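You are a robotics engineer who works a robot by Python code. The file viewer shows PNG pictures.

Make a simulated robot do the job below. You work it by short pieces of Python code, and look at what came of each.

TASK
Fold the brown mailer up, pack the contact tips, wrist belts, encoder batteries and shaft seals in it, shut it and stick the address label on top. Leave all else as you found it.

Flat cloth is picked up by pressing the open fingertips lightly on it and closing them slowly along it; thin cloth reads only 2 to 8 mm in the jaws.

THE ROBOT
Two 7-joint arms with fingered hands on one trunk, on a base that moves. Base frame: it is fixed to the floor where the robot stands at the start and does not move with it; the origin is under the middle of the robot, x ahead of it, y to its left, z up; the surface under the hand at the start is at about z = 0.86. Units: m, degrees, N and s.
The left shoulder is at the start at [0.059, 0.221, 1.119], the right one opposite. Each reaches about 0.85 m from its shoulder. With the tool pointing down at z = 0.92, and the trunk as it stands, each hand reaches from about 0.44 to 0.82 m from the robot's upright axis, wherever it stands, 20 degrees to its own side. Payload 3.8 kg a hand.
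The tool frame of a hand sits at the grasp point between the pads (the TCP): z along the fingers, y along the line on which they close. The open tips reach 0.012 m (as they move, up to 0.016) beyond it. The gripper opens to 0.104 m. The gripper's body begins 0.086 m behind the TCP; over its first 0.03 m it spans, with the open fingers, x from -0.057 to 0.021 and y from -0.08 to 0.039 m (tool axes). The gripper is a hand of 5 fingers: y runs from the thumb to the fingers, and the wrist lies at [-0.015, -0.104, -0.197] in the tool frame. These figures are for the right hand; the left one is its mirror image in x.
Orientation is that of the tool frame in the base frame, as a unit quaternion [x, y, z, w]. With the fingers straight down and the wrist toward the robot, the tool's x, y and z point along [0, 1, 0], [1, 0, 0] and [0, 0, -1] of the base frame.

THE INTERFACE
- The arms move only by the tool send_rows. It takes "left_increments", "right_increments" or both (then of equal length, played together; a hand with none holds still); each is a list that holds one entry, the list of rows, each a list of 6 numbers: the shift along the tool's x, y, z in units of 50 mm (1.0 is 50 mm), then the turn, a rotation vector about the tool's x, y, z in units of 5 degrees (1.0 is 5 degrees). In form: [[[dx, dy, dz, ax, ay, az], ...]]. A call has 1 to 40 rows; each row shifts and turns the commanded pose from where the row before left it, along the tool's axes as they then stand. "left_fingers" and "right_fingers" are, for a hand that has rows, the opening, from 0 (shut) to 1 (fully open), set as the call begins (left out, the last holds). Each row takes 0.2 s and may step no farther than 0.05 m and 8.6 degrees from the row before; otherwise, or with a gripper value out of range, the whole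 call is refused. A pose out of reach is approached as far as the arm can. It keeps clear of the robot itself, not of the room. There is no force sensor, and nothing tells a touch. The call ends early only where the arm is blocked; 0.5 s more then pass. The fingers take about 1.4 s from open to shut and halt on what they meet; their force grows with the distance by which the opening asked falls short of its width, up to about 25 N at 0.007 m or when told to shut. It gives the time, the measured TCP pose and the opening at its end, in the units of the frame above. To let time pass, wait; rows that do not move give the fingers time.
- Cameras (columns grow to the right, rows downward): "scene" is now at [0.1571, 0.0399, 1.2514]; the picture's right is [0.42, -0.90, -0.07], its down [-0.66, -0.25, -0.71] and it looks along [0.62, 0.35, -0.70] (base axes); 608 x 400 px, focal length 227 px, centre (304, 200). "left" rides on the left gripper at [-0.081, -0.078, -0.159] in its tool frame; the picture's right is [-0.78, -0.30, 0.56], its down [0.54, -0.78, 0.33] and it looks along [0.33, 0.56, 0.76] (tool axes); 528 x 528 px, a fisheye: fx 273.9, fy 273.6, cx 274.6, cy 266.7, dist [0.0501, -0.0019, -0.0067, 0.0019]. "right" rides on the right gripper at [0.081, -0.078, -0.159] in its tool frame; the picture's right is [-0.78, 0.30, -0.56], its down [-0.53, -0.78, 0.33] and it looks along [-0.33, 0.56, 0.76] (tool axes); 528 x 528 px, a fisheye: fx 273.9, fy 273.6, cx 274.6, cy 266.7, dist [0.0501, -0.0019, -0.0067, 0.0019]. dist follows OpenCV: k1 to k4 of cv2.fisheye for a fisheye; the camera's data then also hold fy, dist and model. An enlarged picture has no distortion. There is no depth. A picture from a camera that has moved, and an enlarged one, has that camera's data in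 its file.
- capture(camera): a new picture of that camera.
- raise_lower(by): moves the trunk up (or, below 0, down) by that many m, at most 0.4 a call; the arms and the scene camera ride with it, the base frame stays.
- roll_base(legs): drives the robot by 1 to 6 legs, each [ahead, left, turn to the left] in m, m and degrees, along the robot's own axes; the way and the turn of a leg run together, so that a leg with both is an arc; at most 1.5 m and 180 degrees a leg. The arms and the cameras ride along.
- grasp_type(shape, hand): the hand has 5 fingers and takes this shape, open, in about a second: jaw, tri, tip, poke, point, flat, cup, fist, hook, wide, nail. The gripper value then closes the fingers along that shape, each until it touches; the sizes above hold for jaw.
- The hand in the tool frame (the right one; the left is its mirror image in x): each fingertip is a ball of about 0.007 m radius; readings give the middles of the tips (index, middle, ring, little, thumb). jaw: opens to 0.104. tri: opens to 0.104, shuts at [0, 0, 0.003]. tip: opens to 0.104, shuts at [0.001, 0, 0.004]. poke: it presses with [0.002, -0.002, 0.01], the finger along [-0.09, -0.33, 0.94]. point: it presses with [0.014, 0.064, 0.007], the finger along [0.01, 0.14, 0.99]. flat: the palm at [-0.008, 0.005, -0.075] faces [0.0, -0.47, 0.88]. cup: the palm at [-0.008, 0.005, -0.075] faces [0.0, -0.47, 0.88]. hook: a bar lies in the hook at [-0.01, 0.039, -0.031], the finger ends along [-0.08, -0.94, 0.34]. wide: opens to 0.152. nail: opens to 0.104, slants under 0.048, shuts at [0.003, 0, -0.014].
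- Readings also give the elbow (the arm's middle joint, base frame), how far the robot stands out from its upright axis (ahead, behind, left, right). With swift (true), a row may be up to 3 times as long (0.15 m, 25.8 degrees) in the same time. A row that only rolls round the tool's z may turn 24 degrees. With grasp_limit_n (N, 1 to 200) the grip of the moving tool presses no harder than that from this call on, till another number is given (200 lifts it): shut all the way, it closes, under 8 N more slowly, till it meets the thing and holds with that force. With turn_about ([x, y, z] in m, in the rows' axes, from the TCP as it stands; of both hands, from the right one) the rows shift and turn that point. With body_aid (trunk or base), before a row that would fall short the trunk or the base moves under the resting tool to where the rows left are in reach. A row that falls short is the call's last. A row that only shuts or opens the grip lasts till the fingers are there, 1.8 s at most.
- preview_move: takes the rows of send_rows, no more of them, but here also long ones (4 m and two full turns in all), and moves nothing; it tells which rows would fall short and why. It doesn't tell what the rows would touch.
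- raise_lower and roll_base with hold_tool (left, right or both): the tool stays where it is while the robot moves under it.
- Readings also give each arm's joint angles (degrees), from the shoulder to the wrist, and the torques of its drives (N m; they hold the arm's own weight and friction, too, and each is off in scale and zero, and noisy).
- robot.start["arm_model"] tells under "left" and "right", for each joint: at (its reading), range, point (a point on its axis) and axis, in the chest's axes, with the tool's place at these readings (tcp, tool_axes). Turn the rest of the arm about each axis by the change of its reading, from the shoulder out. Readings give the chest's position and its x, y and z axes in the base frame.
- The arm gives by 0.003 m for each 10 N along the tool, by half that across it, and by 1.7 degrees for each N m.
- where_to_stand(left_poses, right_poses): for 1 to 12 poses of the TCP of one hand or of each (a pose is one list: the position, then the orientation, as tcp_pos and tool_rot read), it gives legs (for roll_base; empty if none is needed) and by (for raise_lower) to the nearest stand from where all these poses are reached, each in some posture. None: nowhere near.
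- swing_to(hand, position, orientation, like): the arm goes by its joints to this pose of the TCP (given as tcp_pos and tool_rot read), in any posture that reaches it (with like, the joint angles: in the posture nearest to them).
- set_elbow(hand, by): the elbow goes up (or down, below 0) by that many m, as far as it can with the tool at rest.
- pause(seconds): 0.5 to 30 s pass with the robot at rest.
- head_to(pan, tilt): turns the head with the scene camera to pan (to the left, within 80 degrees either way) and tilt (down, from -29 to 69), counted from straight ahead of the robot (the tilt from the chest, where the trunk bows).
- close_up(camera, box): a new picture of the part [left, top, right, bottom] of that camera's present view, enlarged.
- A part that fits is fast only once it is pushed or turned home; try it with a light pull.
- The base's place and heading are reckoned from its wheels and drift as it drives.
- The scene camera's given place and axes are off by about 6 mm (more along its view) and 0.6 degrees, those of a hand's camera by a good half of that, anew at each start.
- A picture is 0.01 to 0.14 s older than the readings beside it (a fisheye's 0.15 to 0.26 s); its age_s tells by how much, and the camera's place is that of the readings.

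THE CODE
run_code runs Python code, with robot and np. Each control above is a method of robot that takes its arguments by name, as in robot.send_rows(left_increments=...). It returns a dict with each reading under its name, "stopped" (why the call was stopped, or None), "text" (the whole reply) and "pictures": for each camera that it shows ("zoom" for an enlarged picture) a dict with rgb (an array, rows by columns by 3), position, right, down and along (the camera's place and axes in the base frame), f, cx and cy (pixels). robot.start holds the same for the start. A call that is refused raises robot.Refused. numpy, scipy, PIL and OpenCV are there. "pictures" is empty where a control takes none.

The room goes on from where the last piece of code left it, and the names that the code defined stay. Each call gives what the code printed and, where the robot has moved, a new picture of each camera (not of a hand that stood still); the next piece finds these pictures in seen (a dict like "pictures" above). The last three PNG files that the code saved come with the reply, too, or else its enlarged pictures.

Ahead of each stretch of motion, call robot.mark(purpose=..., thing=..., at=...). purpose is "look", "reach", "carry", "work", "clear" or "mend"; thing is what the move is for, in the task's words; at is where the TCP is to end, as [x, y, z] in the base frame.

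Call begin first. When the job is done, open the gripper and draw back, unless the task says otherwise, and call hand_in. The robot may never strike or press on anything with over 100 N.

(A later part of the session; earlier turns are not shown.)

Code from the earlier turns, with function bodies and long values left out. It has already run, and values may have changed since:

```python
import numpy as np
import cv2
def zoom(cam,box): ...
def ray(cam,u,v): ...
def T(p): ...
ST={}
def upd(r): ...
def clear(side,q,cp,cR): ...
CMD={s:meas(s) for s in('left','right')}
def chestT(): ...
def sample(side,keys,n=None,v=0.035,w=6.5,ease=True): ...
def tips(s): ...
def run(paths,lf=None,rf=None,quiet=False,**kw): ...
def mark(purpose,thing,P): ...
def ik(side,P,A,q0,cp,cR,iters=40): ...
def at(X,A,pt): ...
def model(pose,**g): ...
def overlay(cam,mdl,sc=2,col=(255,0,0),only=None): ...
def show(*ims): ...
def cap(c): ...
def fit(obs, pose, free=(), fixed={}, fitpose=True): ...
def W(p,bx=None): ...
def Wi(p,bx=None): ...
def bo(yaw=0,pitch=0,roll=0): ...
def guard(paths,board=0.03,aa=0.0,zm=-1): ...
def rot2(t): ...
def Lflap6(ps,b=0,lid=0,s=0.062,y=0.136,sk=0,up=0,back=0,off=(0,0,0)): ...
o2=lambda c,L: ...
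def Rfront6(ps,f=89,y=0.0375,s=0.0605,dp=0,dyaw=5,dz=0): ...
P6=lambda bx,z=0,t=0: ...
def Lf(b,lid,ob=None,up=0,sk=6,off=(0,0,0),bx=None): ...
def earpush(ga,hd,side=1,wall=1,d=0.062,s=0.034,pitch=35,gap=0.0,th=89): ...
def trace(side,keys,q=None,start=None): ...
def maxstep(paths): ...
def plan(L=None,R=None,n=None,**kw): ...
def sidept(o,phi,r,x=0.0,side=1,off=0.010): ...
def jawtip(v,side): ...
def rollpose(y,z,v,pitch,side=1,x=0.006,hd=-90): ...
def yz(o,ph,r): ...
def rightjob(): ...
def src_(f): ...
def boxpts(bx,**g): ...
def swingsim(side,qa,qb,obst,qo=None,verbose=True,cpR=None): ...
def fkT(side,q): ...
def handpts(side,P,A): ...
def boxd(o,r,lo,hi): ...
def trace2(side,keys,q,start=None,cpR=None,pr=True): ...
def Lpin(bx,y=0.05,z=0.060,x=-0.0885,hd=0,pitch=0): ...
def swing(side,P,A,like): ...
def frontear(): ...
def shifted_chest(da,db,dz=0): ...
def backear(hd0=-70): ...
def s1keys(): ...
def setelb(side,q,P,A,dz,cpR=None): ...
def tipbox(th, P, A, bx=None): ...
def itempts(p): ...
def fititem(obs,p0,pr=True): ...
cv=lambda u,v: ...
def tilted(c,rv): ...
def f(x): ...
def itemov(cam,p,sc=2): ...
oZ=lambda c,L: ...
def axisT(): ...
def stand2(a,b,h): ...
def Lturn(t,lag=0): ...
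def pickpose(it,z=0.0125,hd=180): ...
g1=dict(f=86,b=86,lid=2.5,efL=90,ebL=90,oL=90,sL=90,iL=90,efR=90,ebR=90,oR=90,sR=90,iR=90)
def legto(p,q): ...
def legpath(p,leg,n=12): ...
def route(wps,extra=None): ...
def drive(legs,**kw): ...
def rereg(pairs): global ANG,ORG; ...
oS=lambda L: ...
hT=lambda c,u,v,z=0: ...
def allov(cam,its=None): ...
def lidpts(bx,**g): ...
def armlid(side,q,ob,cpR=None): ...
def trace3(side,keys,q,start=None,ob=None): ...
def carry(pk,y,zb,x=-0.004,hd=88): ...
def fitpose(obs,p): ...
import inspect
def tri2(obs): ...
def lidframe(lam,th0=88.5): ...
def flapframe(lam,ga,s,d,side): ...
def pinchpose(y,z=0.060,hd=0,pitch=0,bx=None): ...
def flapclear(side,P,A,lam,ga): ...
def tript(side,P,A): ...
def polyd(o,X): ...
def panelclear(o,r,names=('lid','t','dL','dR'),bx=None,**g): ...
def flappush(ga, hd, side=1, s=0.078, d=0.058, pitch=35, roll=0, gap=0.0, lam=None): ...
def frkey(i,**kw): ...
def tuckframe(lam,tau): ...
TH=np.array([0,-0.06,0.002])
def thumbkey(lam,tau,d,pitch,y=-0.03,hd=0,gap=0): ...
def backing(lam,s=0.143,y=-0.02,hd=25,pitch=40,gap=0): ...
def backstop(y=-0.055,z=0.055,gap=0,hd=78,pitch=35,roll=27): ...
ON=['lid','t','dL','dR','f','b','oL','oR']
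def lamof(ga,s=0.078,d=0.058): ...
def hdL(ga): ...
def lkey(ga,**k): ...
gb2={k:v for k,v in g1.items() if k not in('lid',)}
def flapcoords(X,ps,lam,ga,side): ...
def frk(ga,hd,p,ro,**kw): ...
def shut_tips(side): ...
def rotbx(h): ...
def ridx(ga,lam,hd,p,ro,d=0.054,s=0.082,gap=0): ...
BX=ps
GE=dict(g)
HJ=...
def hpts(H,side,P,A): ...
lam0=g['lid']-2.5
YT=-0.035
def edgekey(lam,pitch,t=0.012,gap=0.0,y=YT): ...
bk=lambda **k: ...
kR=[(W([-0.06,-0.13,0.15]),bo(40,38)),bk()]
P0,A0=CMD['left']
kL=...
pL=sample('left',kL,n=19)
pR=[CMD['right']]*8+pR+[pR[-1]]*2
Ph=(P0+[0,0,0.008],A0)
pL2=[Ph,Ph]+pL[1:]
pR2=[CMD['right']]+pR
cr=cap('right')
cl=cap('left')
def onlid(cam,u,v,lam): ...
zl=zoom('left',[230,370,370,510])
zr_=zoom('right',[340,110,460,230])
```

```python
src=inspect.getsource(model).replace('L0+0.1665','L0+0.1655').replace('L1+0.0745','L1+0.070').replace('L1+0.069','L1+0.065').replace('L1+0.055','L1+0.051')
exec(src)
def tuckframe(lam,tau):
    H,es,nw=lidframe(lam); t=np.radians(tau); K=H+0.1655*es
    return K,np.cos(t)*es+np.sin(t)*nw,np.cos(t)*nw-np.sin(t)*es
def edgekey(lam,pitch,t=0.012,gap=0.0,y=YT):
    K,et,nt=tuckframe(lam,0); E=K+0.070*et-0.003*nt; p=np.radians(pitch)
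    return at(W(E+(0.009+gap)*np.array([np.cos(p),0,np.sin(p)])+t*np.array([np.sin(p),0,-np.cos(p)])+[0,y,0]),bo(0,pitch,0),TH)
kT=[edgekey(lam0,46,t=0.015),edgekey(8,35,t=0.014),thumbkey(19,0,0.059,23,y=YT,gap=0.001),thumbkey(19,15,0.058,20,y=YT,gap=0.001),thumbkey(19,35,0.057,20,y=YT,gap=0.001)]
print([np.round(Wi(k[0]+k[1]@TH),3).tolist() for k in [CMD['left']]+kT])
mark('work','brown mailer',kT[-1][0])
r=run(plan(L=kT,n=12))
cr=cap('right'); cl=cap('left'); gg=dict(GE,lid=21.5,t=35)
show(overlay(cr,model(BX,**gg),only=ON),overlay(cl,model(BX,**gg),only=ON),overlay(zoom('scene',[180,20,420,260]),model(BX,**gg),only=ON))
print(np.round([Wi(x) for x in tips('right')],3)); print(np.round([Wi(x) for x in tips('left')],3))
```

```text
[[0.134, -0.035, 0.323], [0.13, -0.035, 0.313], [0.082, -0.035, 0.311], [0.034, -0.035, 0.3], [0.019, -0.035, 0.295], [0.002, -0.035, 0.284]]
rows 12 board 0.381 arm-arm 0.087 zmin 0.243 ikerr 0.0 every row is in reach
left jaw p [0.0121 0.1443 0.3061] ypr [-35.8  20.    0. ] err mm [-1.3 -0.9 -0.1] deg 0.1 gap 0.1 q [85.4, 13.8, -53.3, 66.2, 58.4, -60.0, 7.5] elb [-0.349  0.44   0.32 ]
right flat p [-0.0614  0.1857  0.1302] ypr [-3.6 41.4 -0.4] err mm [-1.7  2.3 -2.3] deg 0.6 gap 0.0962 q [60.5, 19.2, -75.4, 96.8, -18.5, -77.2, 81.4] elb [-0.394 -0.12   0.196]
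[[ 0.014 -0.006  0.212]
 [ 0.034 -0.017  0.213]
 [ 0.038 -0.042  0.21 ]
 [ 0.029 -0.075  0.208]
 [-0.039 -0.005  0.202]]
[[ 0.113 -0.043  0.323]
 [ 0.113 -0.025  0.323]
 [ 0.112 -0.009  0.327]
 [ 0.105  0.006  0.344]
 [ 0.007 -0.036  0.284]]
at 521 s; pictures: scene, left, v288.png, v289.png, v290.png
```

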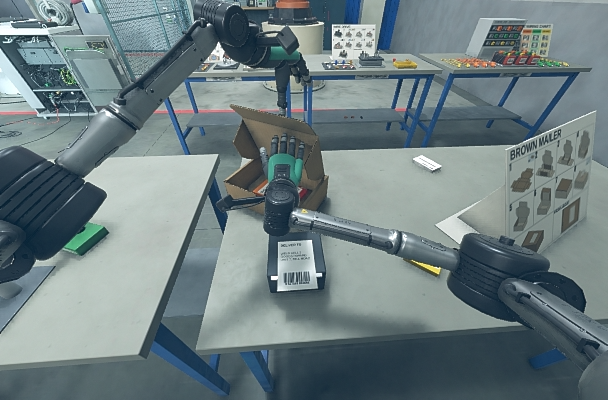

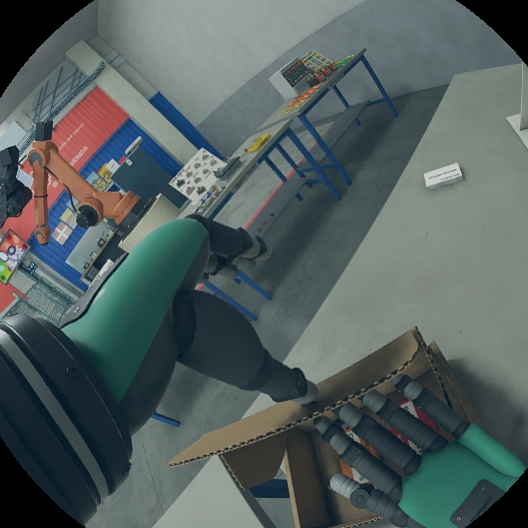

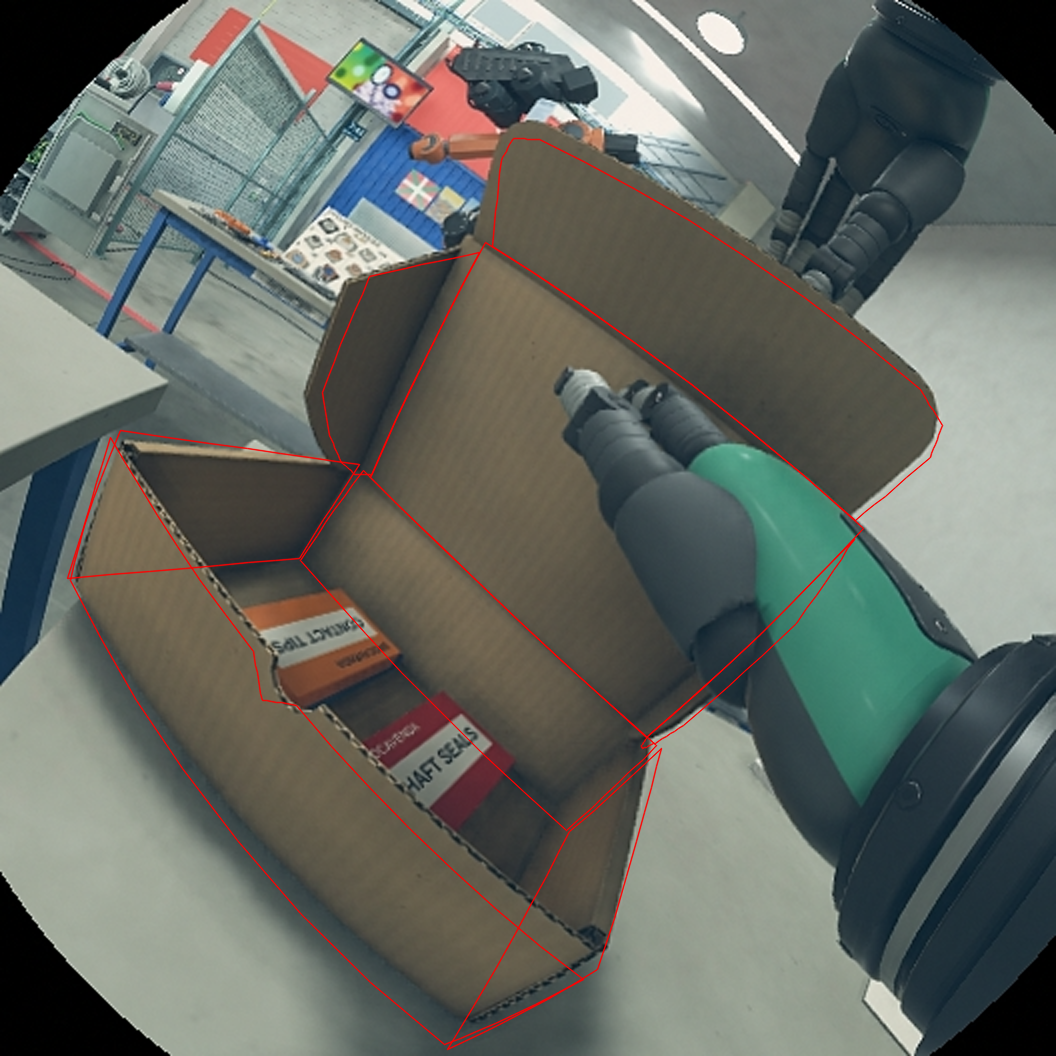

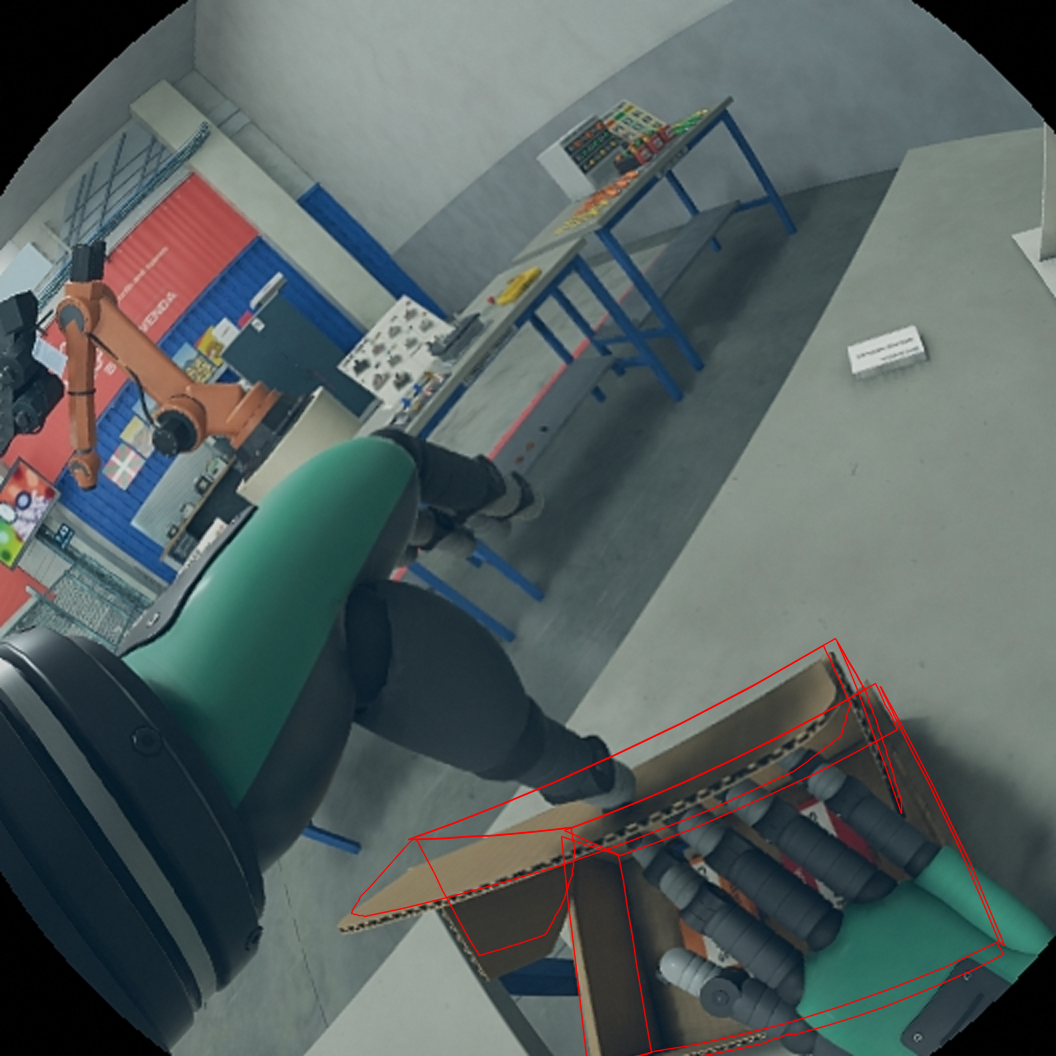

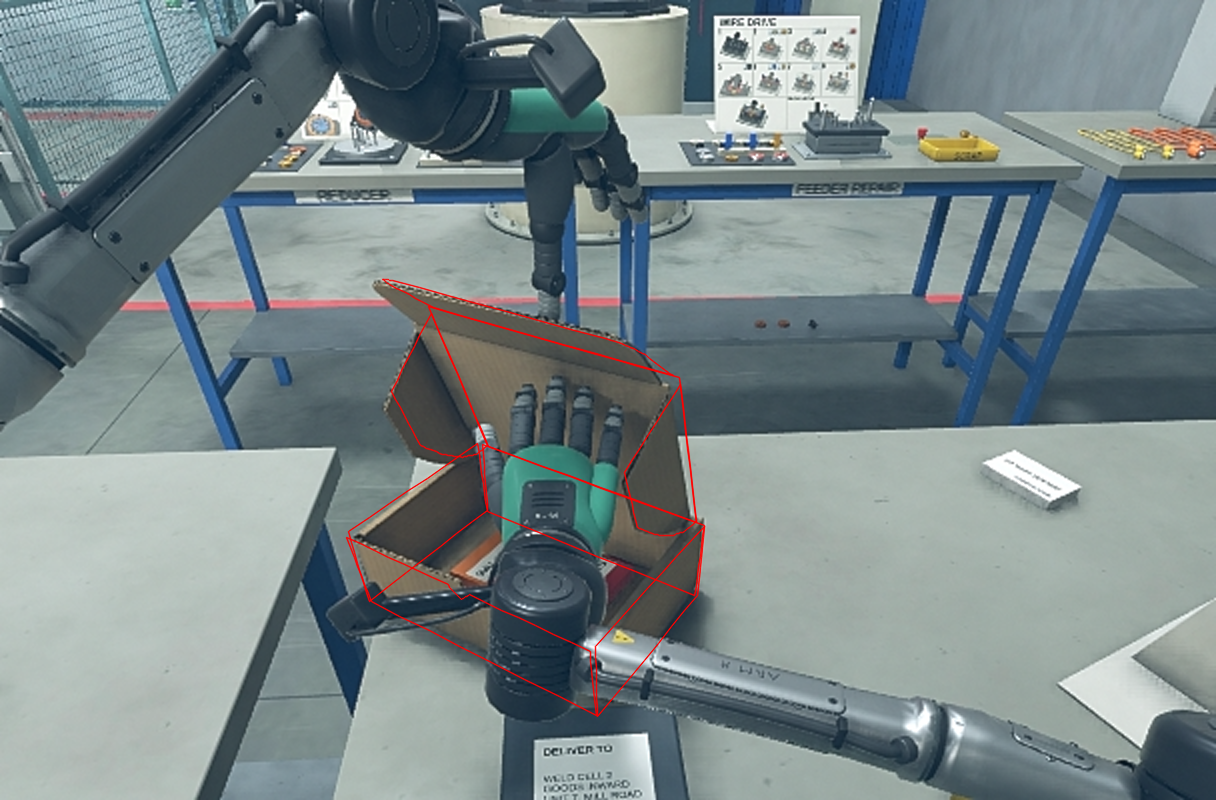

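```python
gb3=dict(gb2,dL=92,dR=97)
ps,g=fit(o2(cr,[('f',2,125,448),('f',6,603,941),('dL',5,343,285),('dL',4,305,397),('lid',2,464,243),('t',3,514,126),('t',6,937,420),('dR',0,645,742)])+o2(cl,[('t',3,338,930),('dL',5,488,977),('lid',3,830,657)]),BX,{'lid':25,'t':25},fixed=gb3)
show(overlay(cr,model(ps,**g),only=ON),overlay(cl,model(ps,**g),only=ON))
def tuckcoords(X,ps,lam,tau):
    K,et,nt=tuckframe(lam,tau); v=Wi(X,ps)-K; return np.round([v@et,v[1],v@nt],4)
print('thumb',tuckcoords(tips('left')[4],ps,g['lid']-2.5,g['t']))
H,es,nw=lidframe(g['lid']-2.5); print([np.round([(Wi(x,ps)-H)@es,(Wi(x,ps)-H)@nw],4) for x in tips('right')])
```

```text
pose [ -0.0079   0.206  -33.686 ] {'f': 86.0, 'b': 86.0, 'efL': 90.0, 'ebL': 90.0, 'oL': 90.0, 'sL': 90.0, 'iL': 90.0, 'efR': 90.0, 'ebR': 90.0, 'oR': 90.0, 'sR': 90.0, 'iR': 90.0, 'dL': 92.0, 'dR': 97.0, 'lid': 26.6, 't': 20.8} res mm [ 6.   6.5  1.6  3.6  3.6  1.5  1.7 10.6  3.7  4.   3. ]
thumb [ 0.0538 -0.0378 -0.0142]
[array([0.1513, 0.0261]), array([0.1448, 0.0069]), array([0.1403, 0.0057]), array([0.1424, 0.0156]), array([0.1625, 0.0781])]
at 521 s; pictures: v291.png, v292.png
```

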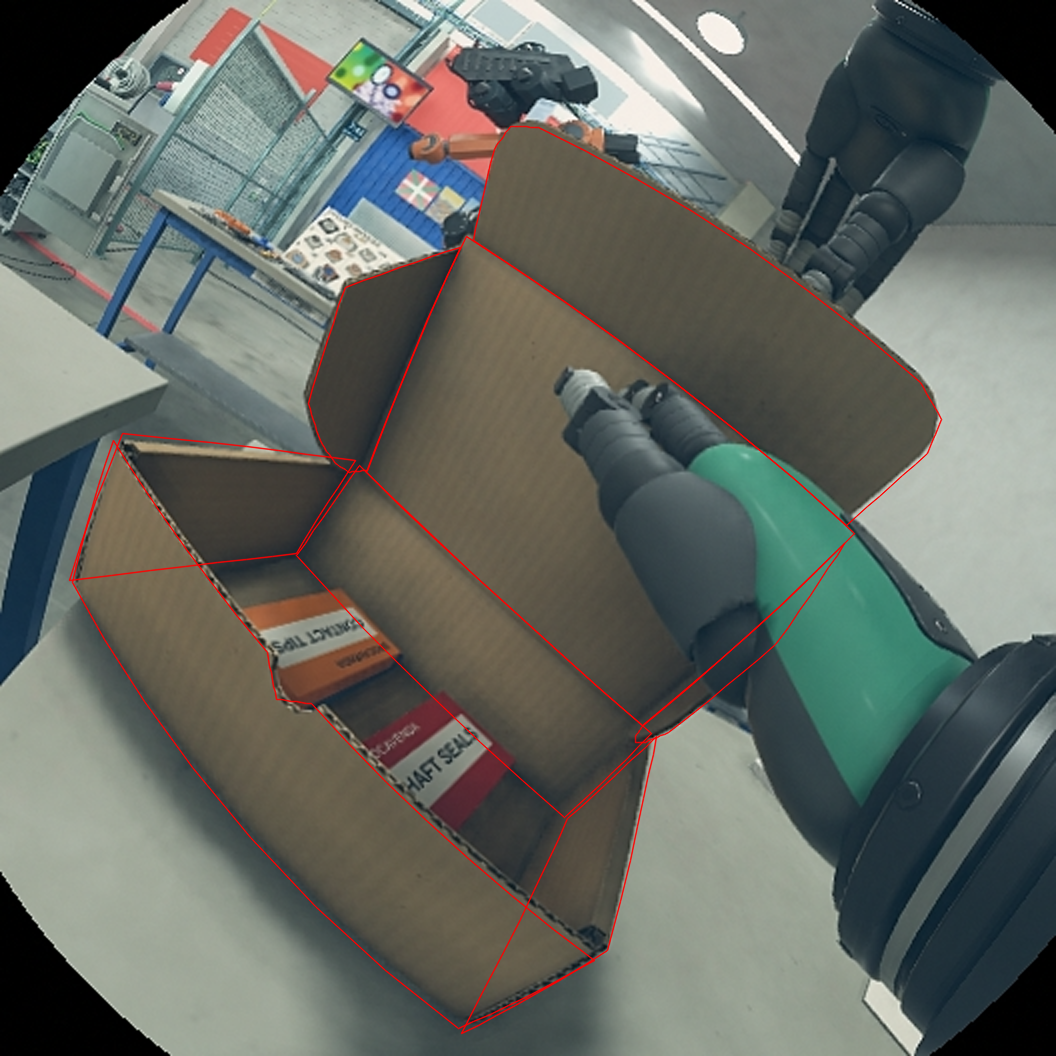

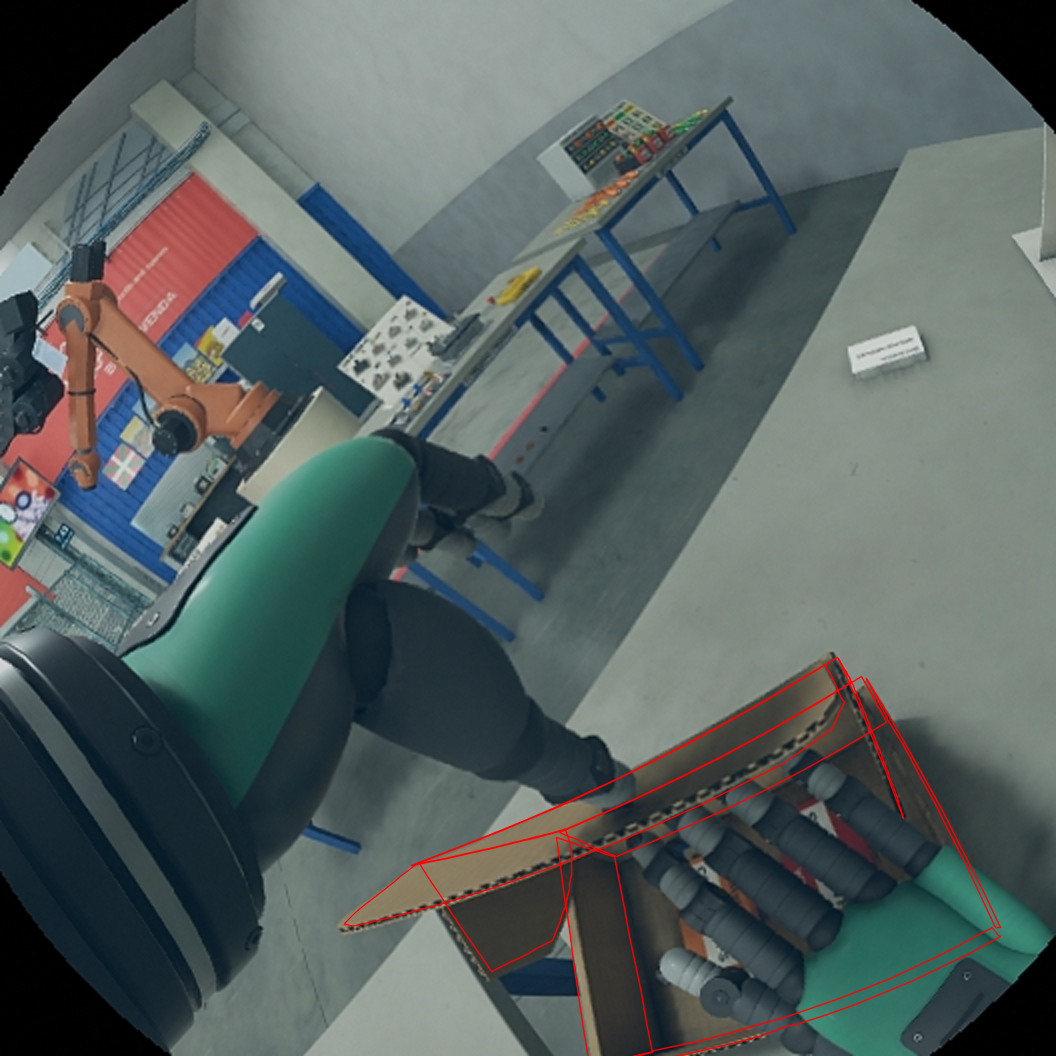

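```python
BX=ps; YT=-0.038
kT=[thumbkey(24,36,0.055,20,y=YT,gap=0.003),thumbkey(24,52,0.055,20,y=YT,gap=0.002),thumbkey(24,68,0.054,20,y=YT,gap=0.001)]
print([np.round(Wi(k[0]+k[1]@TH),3).tolist() for k in [CMD['left']]+kT])
mark('work','brown mailer',kT[-1][0])
r=run(plan(L=kT,n=6))
cr=cap('right'); cl=cap('left'); gg=dict(GE,lid=26.5,t=68)
show(overlay(cr,model(BX,**gg),only=ON),overlay(cl,model(BX,**gg),only=ON),overlay(zoom('scene',[180,20,420,260]),model(BX,**gg),only=ON))
print(np.round([Wi(x) for x in tips('right')],3)); print(np.round([Wi(x) for x in tips('left')],3))
```

```text
[[-0.004, -0.037, 0.284], [-0.013, -0.038, 0.275], [-0.023, -0.038, 0.262], [-0.027, -0.038, 0.246]]
rows 6 board 0.412 arm-arm 0.094 zmin 0.221 ikerr 0.0001 every row is in reach
left jaw p [-0.0086  0.1578  0.2691] ypr [-33.6  19.8   0. ] err mm [-3.6 -0.6  0.8] deg 0.3 gap 0.1 q [79.2, 19.6, -54.2, 77.2, 53.7, -59.8, 14.5] elb [-0.362  0.468  0.293]
right flat p [-0.0599  0.1841  0.1312] ypr [-3.7 41.1 -0.3] err mm [-0.1  0.7 -1.3] deg 0.3 gap 0.0962 q [60.6, 19.3, -75.1, 96.7, -18.0, -77.2, 81.2] elb [-0.395 -0.122  0.195]
[[ 0.011 -0.009  0.213]
 [ 0.032 -0.022  0.217]
 [ 0.036 -0.047  0.214]
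 [ 0.024 -0.078  0.209]
 [-0.041 -0.005  0.203]]
[[ 0.082 -0.047  0.286]
 [ 0.082 -0.029  0.286]
 [ 0.081 -0.013  0.289]
 [ 0.074  0.002  0.306]
 [-0.031 -0.041  0.249]]
at 523 s; pictures: scene, left, v293.png, v294.png, v295.png
```

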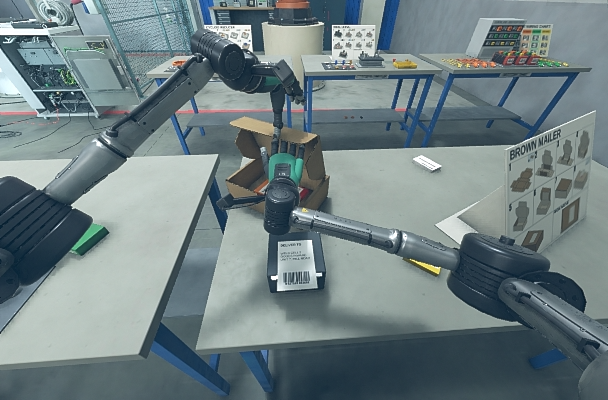

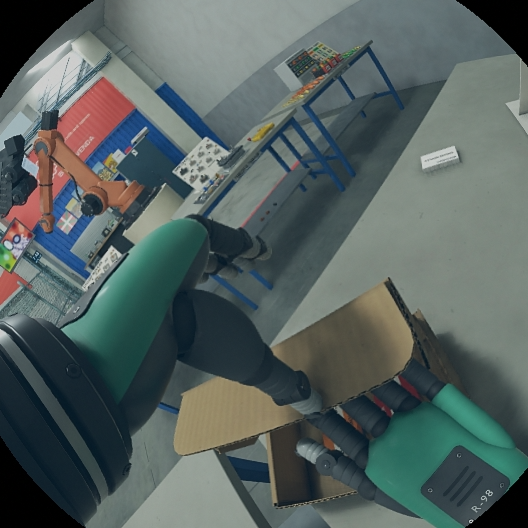

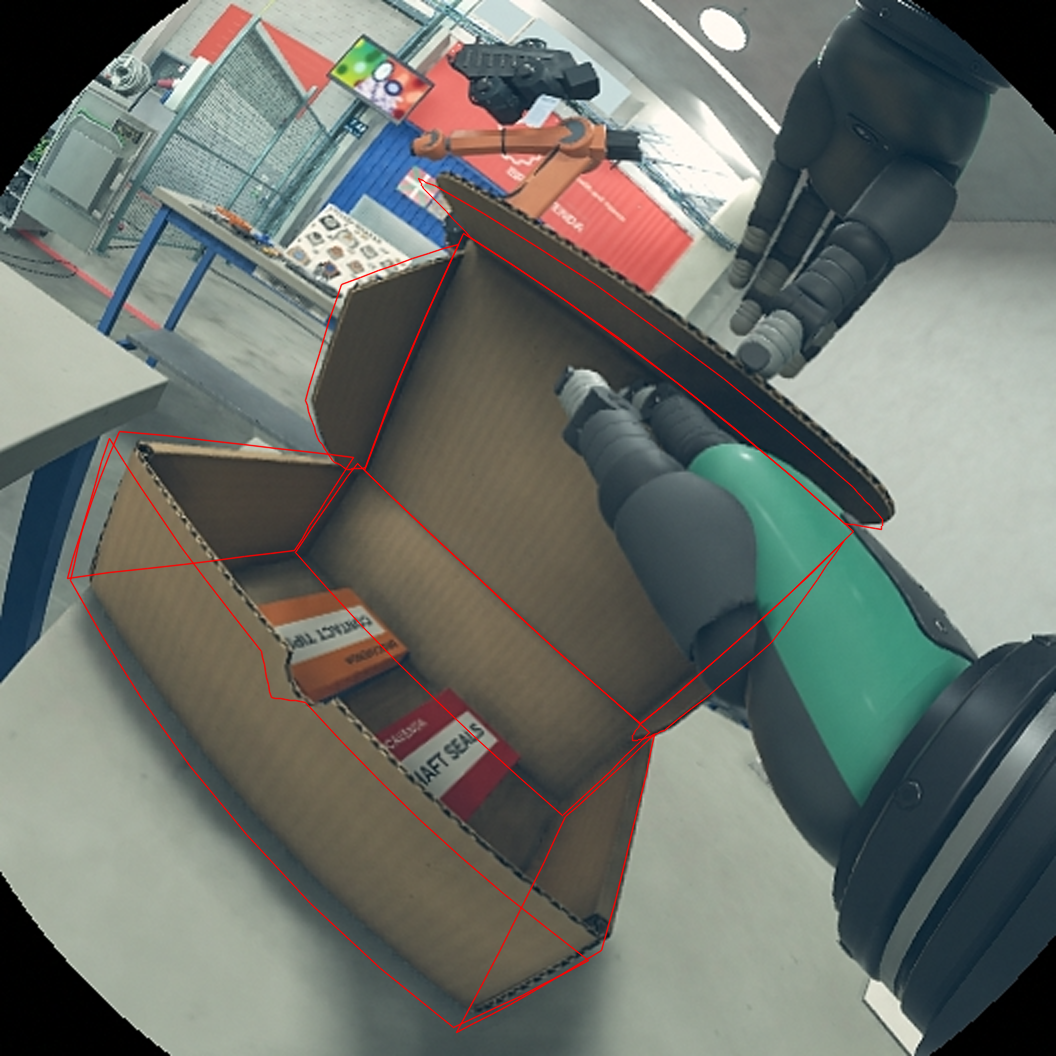

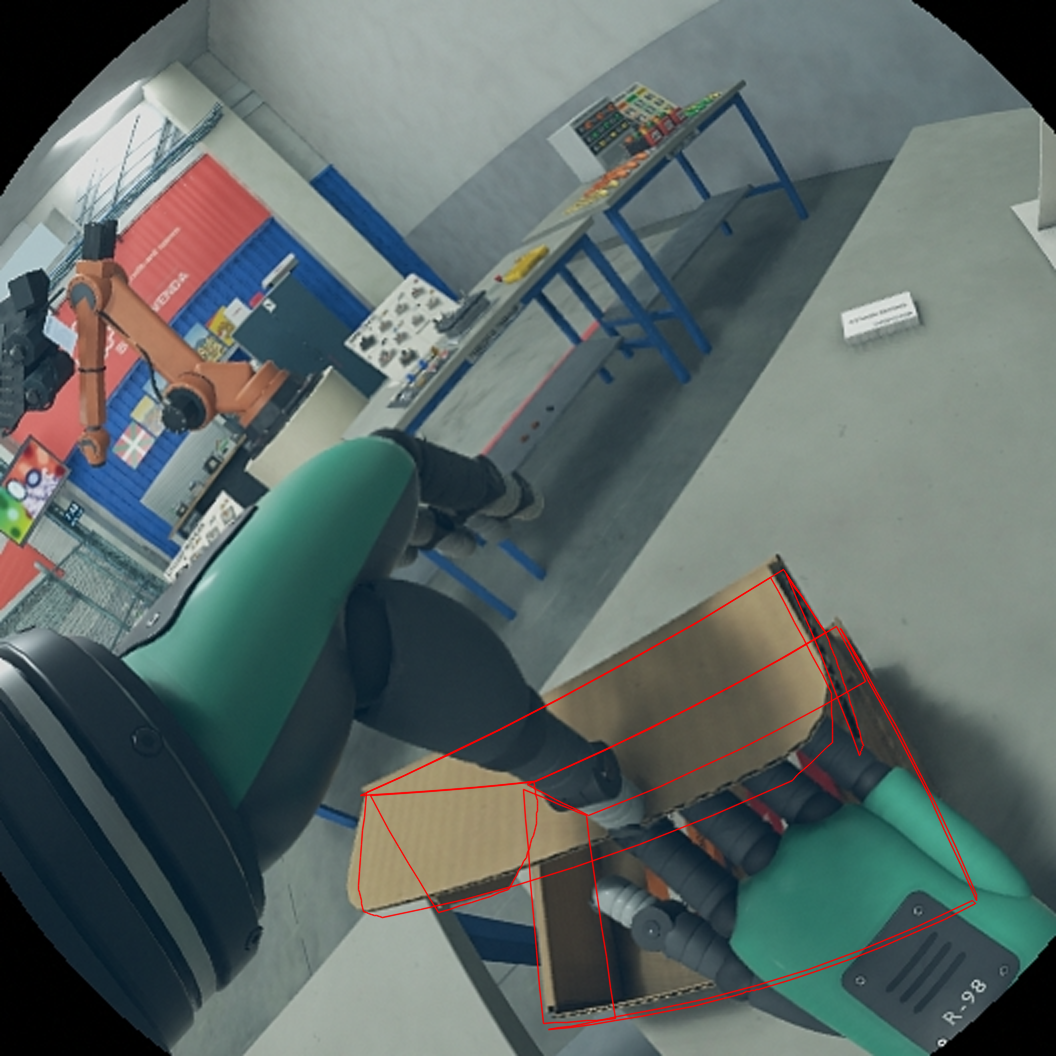

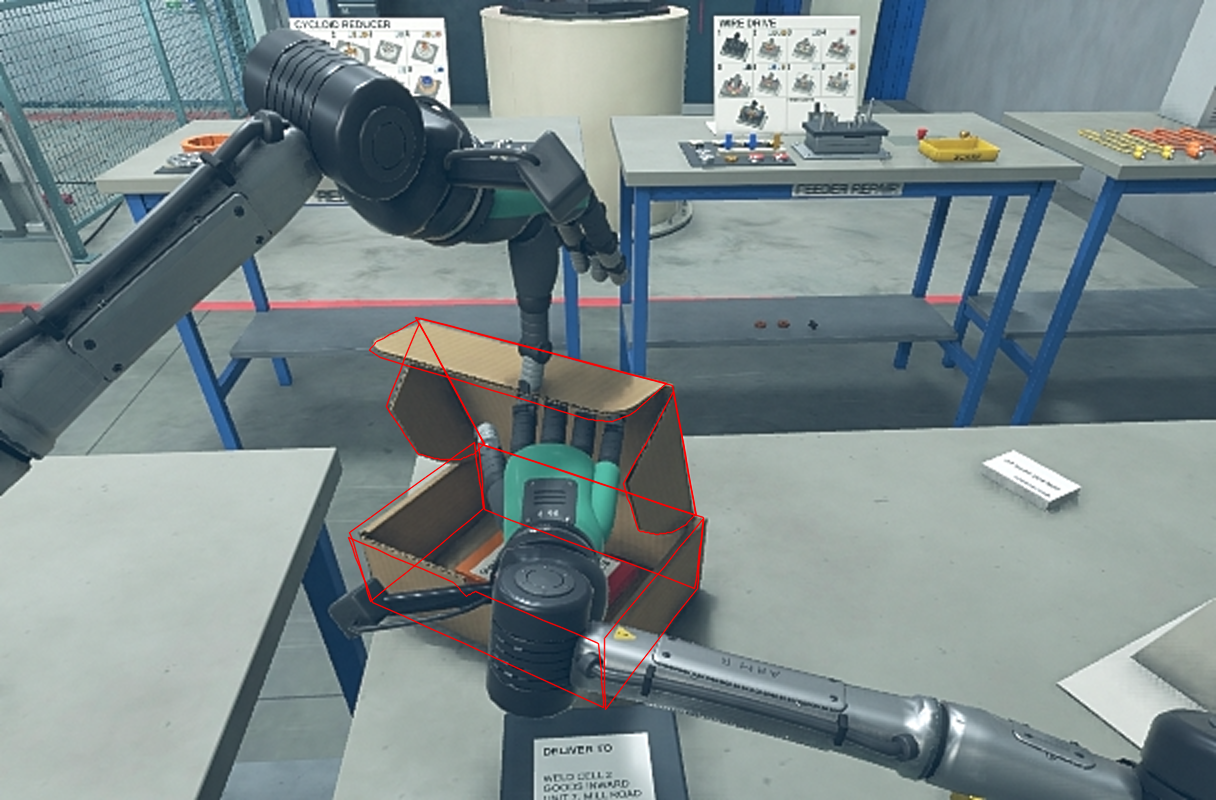

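```python
ps,g=fit(o2(cr,[('f',2,143,450),('f',6,606,932),('dL',5,350,293),('dL',4,312,400),('lid',2,466,243),('t',3,441,178),('t',6,892,512),('dR',0,645,737)])+o2(cl,[('t',3,363,910),('lid',2,366,793),('lid',3,778,560),('f',2,550,1012)]),BX,{'lid':25,'t':65},fixed=gb3)
zl=zoom('left',[260,360,360,460])
show(overlay(cl,model(ps,**g),only=ON),overlay(zl,model(ps,**g),only=['t']))
print('thumb',tuckcoords(tips('left')[4],ps,g['lid']-2.5,g['t']))
H,es,nw=lidframe(g['lid']-2.5); print([np.round([(Wi(x,ps)-H)@es,(Wi(x,ps)-H)@nw],4) for x in tips('right')]); print(ST['left_fingertips'])
```

```text
pose [ -0.0021   0.1988 -33.7737] {'f': 86.0, 'b': 86.0, 'efL': 90.0, 'ebL': 90.0, 'oL': 90.0, 'sL': 90.0, 'iL': 90.0, 'efR': 90.0, 'ebR': 90.0, 'oR': 90.0, 'sR': 90.0, 'iR': 90.0, 'dL': 92.0, 'dR': 97.0, 'lid': 28.4, 't': 60.4} res mm [ 6.2  4.8  2.8  5.8  1.2  2.9  0.7 10.3  5.   2.6  3.7  2.5]
thumb [ 0.0634 -0.0387 -0.0099]
[array([0.1553, 0.0268]), array([0.1501, 0.0057]), array([0.1462, 0.0039]), array([0.146 , 0.0167]), array([0.1683, 0.0784])]
[[-0.0062, 0.0582, 0.003], [0.0112, 0.0585, 0.0031], [0.0273, 0.0586, -0.0005], [0.0429, 0.0572, -0.019], [-0.0009, -0.0608, -0.0004]]
at 523 s; pictures: v296.png, v297.png
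```

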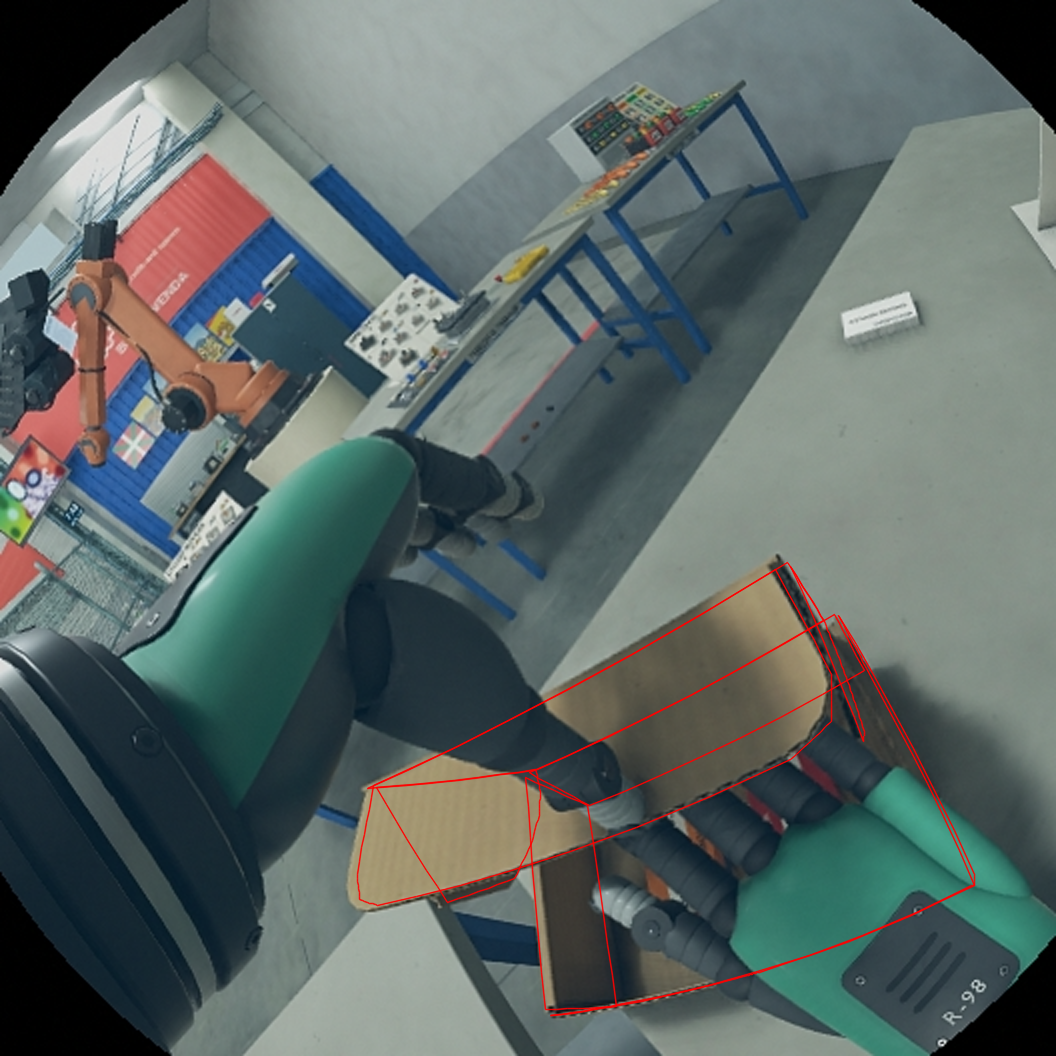

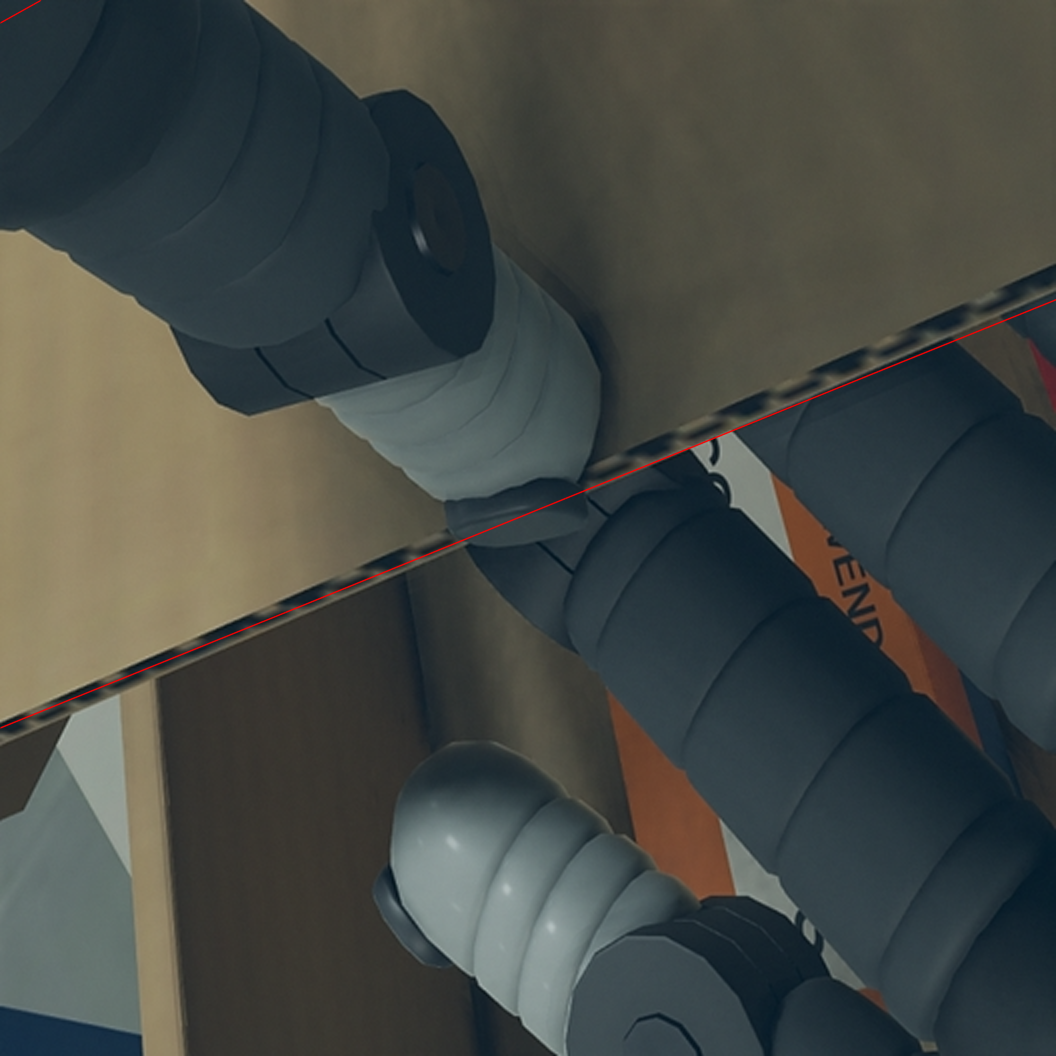

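```python
BX=ps
FT=np.array([[0.0118,0.0956,-0.025],[-0.0118,0.1062,-0.0189],[-0.032,0.0978,-0.0237],[-0.0553,0.0758,-0.0367]]); FTH=np.array([0.0408,0.0566,-0.0468]); fd=np.array([0,0.79,0.61])
HF=[(list(t-fd*s_+[-(t[0]+0.015)*s_*2,0,0]),r_) for t in FT for s_,r_ in((0,0.007),(0.025,0.009),(0.05,0.01),(0.08,0.012))]+[(list(FTH),0.007),([0.036,0.036,-0.057],0.01),([0.031,0.015,-0.068],0.013),([0.022,-0.012,-0.085],0.02),([-0.015,0.0,-0.095],0.028),([-0.015,-0.045,-0.125],0.035),([-0.015,-0.104,-0.197],0.05),([0.081,-0.078,-0.159],0.035)]
def fl(X,hd,p,ro=0,pt=FTH): return at(W(X),bo(hd,p,ro),pt)
GS=dict(lid=32,t=75,dL=92,dR=97); NM=('lid','t','dR','b','oR','f')
bs=lambda gap=0,y=-0.085:fl([0.0885+0.003+0.008+gap,y,0.052],80,2,14)
Xc=Wi(tips('right')[4])
kR=[fl(Xc+[-0.03,-0.004,-0.012],32,41),fl([-0.125,-0.06,0.19],36,38),fl([-0.085,-0.175,0.16],50,24,4),fl([0.02,-0.19,0.105],64,8,10),fl([0.105,-0.165,0.066],74,0,14),bs(0.014,-0.105),bs(0.003)]
q=trace2('right',kR,np.array(ST['right_joint angles']))
pR=sample('right',kR); print(len(pR),[round(panelclear(*hpts(HF,'right',*k),names=NM,**GS)*1000) for k in pR])
print([round(float((hpts(HF,'right',*k)[0][:,2]-hpts(HF,'right',*k)[1]).min()),3) for k in pR[-8:]])
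o,rr=hpts(HF,'right',*bs(0)); m_=model(BX,**dict(g1,**GS)); print(np.round((np.min([polyd(o,m_[n]) for n in NM],axis=0)-rr)*1000))
```

```text
[-0.069 -0.048  0.119] [59, 20, -77, 100, -20, -79, 82] elb [-0.4  -0.12  0.19] {'printer': 0.059, 'yellow': 0.12, 'brd': 0.168, 'table': 0.116, '-err': -0.0}
[-0.114 -0.102  0.118] [55, 29, -78, 117, -18, -83, 80] elb [-0.42 -0.17  0.18] {'printer': 0.038, 'yellow': 0.122, 'brd': 0.155, 'table': 0.112, '-err': -0.0}
[-0.078 -0.223  0.092] [55, 64, -72, 132, 10, -52, 73] elb [-0.51 -0.3   0.26] {'printer': 0.02, 'yellow': 0.149, 'brd': 0.153, 'table': 0.114, '-err': -0.0}
[ 0.026 -0.248  0.045] [72, 62, -82, 98, 82, -33, 8] elb [-0.48 -0.3   0.29] {'printer': 0.054, 'yellow': 0.09, 'brd': 0.089, 'table': 0.074, '-err': -0.0}
[ 0.117 -0.227  0.011] [74, 35, -75, 45, 111, -57, -40] elb [-0.39 -0.19  0.26] {'printer': 0.148, 'yellow': 0.096, 'brd': 0.044, 'table': 0.04, '-err': -0.0}
[ 0.131 -0.164 -0.005] [77, 12, -71, 9, 114, -61, -60] elb [-0.35 -0.08  0.27] {'printer': 0.162, 'yellow': 0.151, 'brd': 0.063, 'table': 0.026, '-err': -0.016}
[ 0.12  -0.144 -0.005] [77, 9, -71, 9, 114, -60, -58] elb [-0.35 -0.07  0.27] {'printer': 0.149, 'yellow': 0.152, 'brd': 0.12, 'table': 0.025, '-err': -0.016}
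18 [4, 3, 4, 8, 14, 4, 23, 44, 52, 41, 31, 24, 25, 36, 30, 23, 18, 7]
[0.074, 0.055, 0.038, 0.024, 0.014, 0.008, 0.006, 0.006]
[ 36.  34.  33.  31.  59.  57.  55.  52.  78.  74.  72.  67.  99.  94.  90.  87.   4.   4.   4.  20.  41.  66. 129.  67.]
at 523 s; pictures: none, as the robot has not moved
```

```python
cp,cR=chestT(); res=[]
q0=np.array([72,50,-82,70,82,-33,8.])
for hd in(60,68,76,84,92):
  for pt in(5,15,25,35):
    for ro in(-10,0,10):
      for y in(-0.085,-0.105):
        k=fl([0.0885+0.003+0.008,y,0.06],hd,pt,ro); o,rr=hpts(HF,'right',*k)
        d=np.min([polyd(o,m_[n]) for n in NM],axis=0)-rr
        q,e,ea=ik('right',*k,q0,cp,cR); b_=clear('right',q,cp,cR)[0]
        res.append((hd,pt,ro,y,round(d[16]*1000),round(d[17:19].min()*1000),round(np.delete(d,[16,17,18]).min()*1000),round((o[:,2]-rr).min()*1000),round(q[3]),round(e*1000),round(b_*1000)))
for x in res:
    if x[8]>=28 and x[9]==0 and x[10]>35 and x[6]>3 and x[7]>12 and x[5]>-3: print(x)
```

```text
(68, 5, 10, -0.105, 3, -2, 26, 21, 51, 0, 90)
(76, 5, -10, -0.105, 3, -2, 21, 39, 58, 0, 98)
(76, 5, 0, -0.105, 3, -1, 25, 30, 49, 0, 94)
(76, 5, 10, -0.105, 3, 1, 29, 21, 35, 0, 95)
(76, 15, -10, -0.105, 3, -1, 22, 47, 59, 0, 90)
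(76, 15, 0, -0.105, 3, 0, 26, 39, 51, 0, 87)
(76, 15, 10, -0.085, 3, -1, 20, 29, 35, 0, 107)
(76, 15, 10, -0.105, 3, 0, 29, 29, 41, 0, 89)
(76, 25, -10, -0.105, 3, 0, 24, 49, 56, 0, 90)
(76, 25, 0, -0.085, 3, -2, 20, 46, 44, 0, 106)
(76, 25, 0, -0.105, 3, 0, 27, 46, 49, 0, 90)
(76, 25, 10, -0.085, 3, -2, 20, 35, 36, 0, 110)
(76, 25, 10, -0.105, 3, 0, 29, 35, 42, 0, 92)
(76, 35, -10, -0.085, 3, -1, 19, 33, 43, 0, 117)
(76, 35, -10, -0.105, 3, 1, 26, 33, 48, 0, 101)
(76, 35, 0, -0.085, 3, -2, 19, 31, 38, 0, 119)
(76, 35, 0, -0.105, 3, 0, 28, 31, 43, 0, 103)
(76, 35, 10, -0.105, 3, 0, 29, 21, 38, 0, 106)
(84, 5, -10, -0.085, 3, -1, 16, 39, 42, 0, 114)
(84, 5, -10, -0.105, 3, 1, 24, 39, 48, 0, 96)
(84, 5, 0, -0.105, 3, 2, 28, 30, 32, 0, 101)
(84, 15, -10, -0.085, 3, 1, 20, 47, 41, 0, 106)
(84, 15, -10, -0.105, 3, 2, 25, 47, 47, 0, 89)
(84, 15, 0, -0.105, 3, 3, 29, 39, 34, 0, 94)
(84, 25, -10, -0.085, 3, 3, 23, 49, 35, 0, 109)
(84, 25, -10, -0.105, 3, 3, 27, 49, 41, 0, 91)
(84, 25, 0, -0.105, 3, 3, 30, 46, 30, 0, 97)
(84, 35, -10, -0.105, 3, 4, 29, 33, 28, 0, 104)
(92, 5, -10, -0.105, 3, 4, 27, 39, 31, 0, 105)
at 523 s; pictures: none, as the robot has not moved
```

```python
bs=lambda gap=0,y=-0.095:fl([0.0885+0.003+0.0065+gap,y,0.06],80,20,-5)
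kR=[fl(Xc+[-0.032,0.002,-0.012],32,41),fl([-0.135,-0.02,0.188],32,40),fl([-0.13,-0.12,0.18],41,34),fl([-0.06,-0.195,0.15],54,27),fl([0.04,-0.185,0.10],66,22,-2),fl([0.112,-0.15,0.068],76,20,-5),bs(0.012,-0.11),bs(0.004)]
q=trace2('right',kR,np.array(ST['right_joint angles']))
pR=sample('right',kR); print(len(pR),[round(panelclear(*hpts(HF,'right',*k),names=NM,**dict(GS,lid=29 if i<6 else 33,t=60 if i<6 else 82))*1000) for i,k in enumerate(pR)])
kT=[thumbkey(28,72,0.060,20,y=YT,gap=0.0),thumbkey(30,82,0.058,20,y=YT)]
print([np.round(Wi(k[0]+k[1]@TH),3).tolist() for k in [CMD['left']]+kT])
pL=[CMD['left']]*7+sample('left',kT,n=6); pL+=[pL[-1]]*(len(pR)-len(pL))
p=guard({'left':pL,'right':pR})
```

```text
[-0.071 -0.042  0.119] [59, 18, -77, 99, -20, -79, 82] elb [-0.4  -0.12  0.19] {'printer': 0.06, 'yellow': 0.12, 'brd': 0.169, 'table': 0.116, '-err': -0.0}
[-0.125 -0.062  0.116] [56, 18, -79, 107, -22, -87, 82] elb [-0.41 -0.11  0.17] {'printer': 0.038, 'yellow': 0.114, 'brd': 0.173, 'table': 0.104, '-err': -0.0}
[-0.119 -0.164  0.11 ] [53, 44, -77, 130, -12, -77, 79] elb [-0.46 -0.23  0.2 ] {'printer': 0.021, 'yellow': 0.121, 'brd': 0.154, 'table': 0.106, '-err': -0.0}
[-0.044 -0.243  0.083] [56, 70, -75, 128, 6, -40, 72] elb [-0.53 -0.32  0.27] {'printer': 0.018, 'yellow': 0.119, 'brd': 0.179, 'table': 0.104, '-err': -0.0}
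[ 0.065 -0.234  0.037] [80, 62, -100, 97, 51, -12, 30] elb [-0.48 -0.29  0.3 ] {'printer': 0.09, 'yellow': 0.082, 'brd': 0.086, 'table': 0.063, '-err': -0.0}
[ 0.148 -0.197  0.008] [100, 32, -144, 59, 42, 23, 62] elb [-0.38 -0.19  0.35] {'printer': 0.119, 'yellow': 0.085, 'brd': 0.056, 'table': 0.036, '-err': -0.0}
[ 0.149 -0.155  0.   ] [94, 23, -144, 44, 37, 30, 71] elb [-0.36 -0.15  0.32] {'printer': 0.135, 'yellow': 0.097, 'brd': 0.063, 'table': 0.028, '-err': -0.0}
[ 0.141 -0.14   0.   ] [94, 21, -143, 44, 38, 28, 71] elb [-0.36 -0.14  0.32] {'printer': 0.123, 'yellow': 0.116, 'brd': 0.089, 'table': 0.028, '-err': -0.0}
19 [19, 26, 31, 37, 39, 27, 19, 28, 44, 58, 57, 45, 27, 17, 30, 25, 24, 16, 3]
[[-0.036, -0.035, 0.246], [-0.044, -0.038, 0.232], [-0.046, -0.038, 0.217]]
rows 19 board 0.057 arm-arm 0.095 zmin 0.028 ikerr 0.0001 every row is in reach
at 523 s; pictures: scene
```

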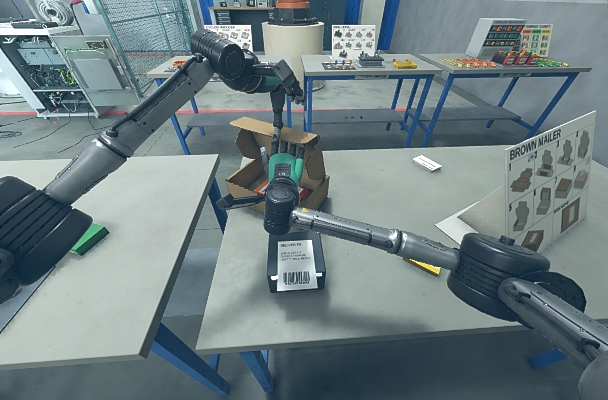

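```python
kR=kR[:-2]+[bs(0.010,-0.10)]
pR=sample('right',kR,n=20)
pL=[CMD['left']]*7+sample('left',kT,n=6); pL+=[pL[-1]]*(len(pR)-len(pL))
p=guard({'left':pL,'right':pR})
mark('work','brown mailer',kR[-1][0])
r=run(p)
cr=cap('right'); cl=cap('left'); gg=dict(GE,lid=32.5,t=82)
show(overlay(cr,model(BX,**gg),only=ON),overlay(cl,model(BX,**gg),only=ON),overlay(zoom('scene',[200,60,440,260]),model(BX,**gg),only=ON))
print(np.round([Wi(x) for x in tips('right')],3)); print(np.round([Wi(x) for x in tips('left')],3))
```

```text
rows 20 board 0.056 arm-arm 0.094 zmin 0.028 ikerr 0.0001 every row is in reach
left jaw p [-0.0159  0.1615  0.2387] ypr [-34.   19.7   0.1] err mm [-0.5 -0.4 -0.7] deg 0.3 gap 0.1021 q [75.3, 21.9, -54.9, 81.3, 51.7, -58.1, 16.0] elb [-0.369  0.477  0.273]
right flat p [ 0.0437 -0.0032 -0.0014] ypr [46.4 20.3 -5.1] err mm [ 4.  -0.1 -1.9] deg 0.4 gap 0.0962 q [91.7, 20.5, -142.6, 39.6, 35.7, 30.4, 72.8] elb [-0.359 -0.134  0.314]
[[ 0.148 -0.06   0.054]
 [ 0.172 -0.051  0.055]
 [ 0.191 -0.065  0.06 ]
 [ 0.209 -0.094  0.064]
 [ 0.111 -0.098  0.058]]
[[ 0.065 -0.045  0.256]
 [ 0.065 -0.028  0.256]
 [ 0.064 -0.012  0.259]
 [ 0.057  0.004  0.276]
 [-0.055 -0.037  0.219]]
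at 529 s; pictures: scene, right, left, v298.png, v299.png, v300.png
```

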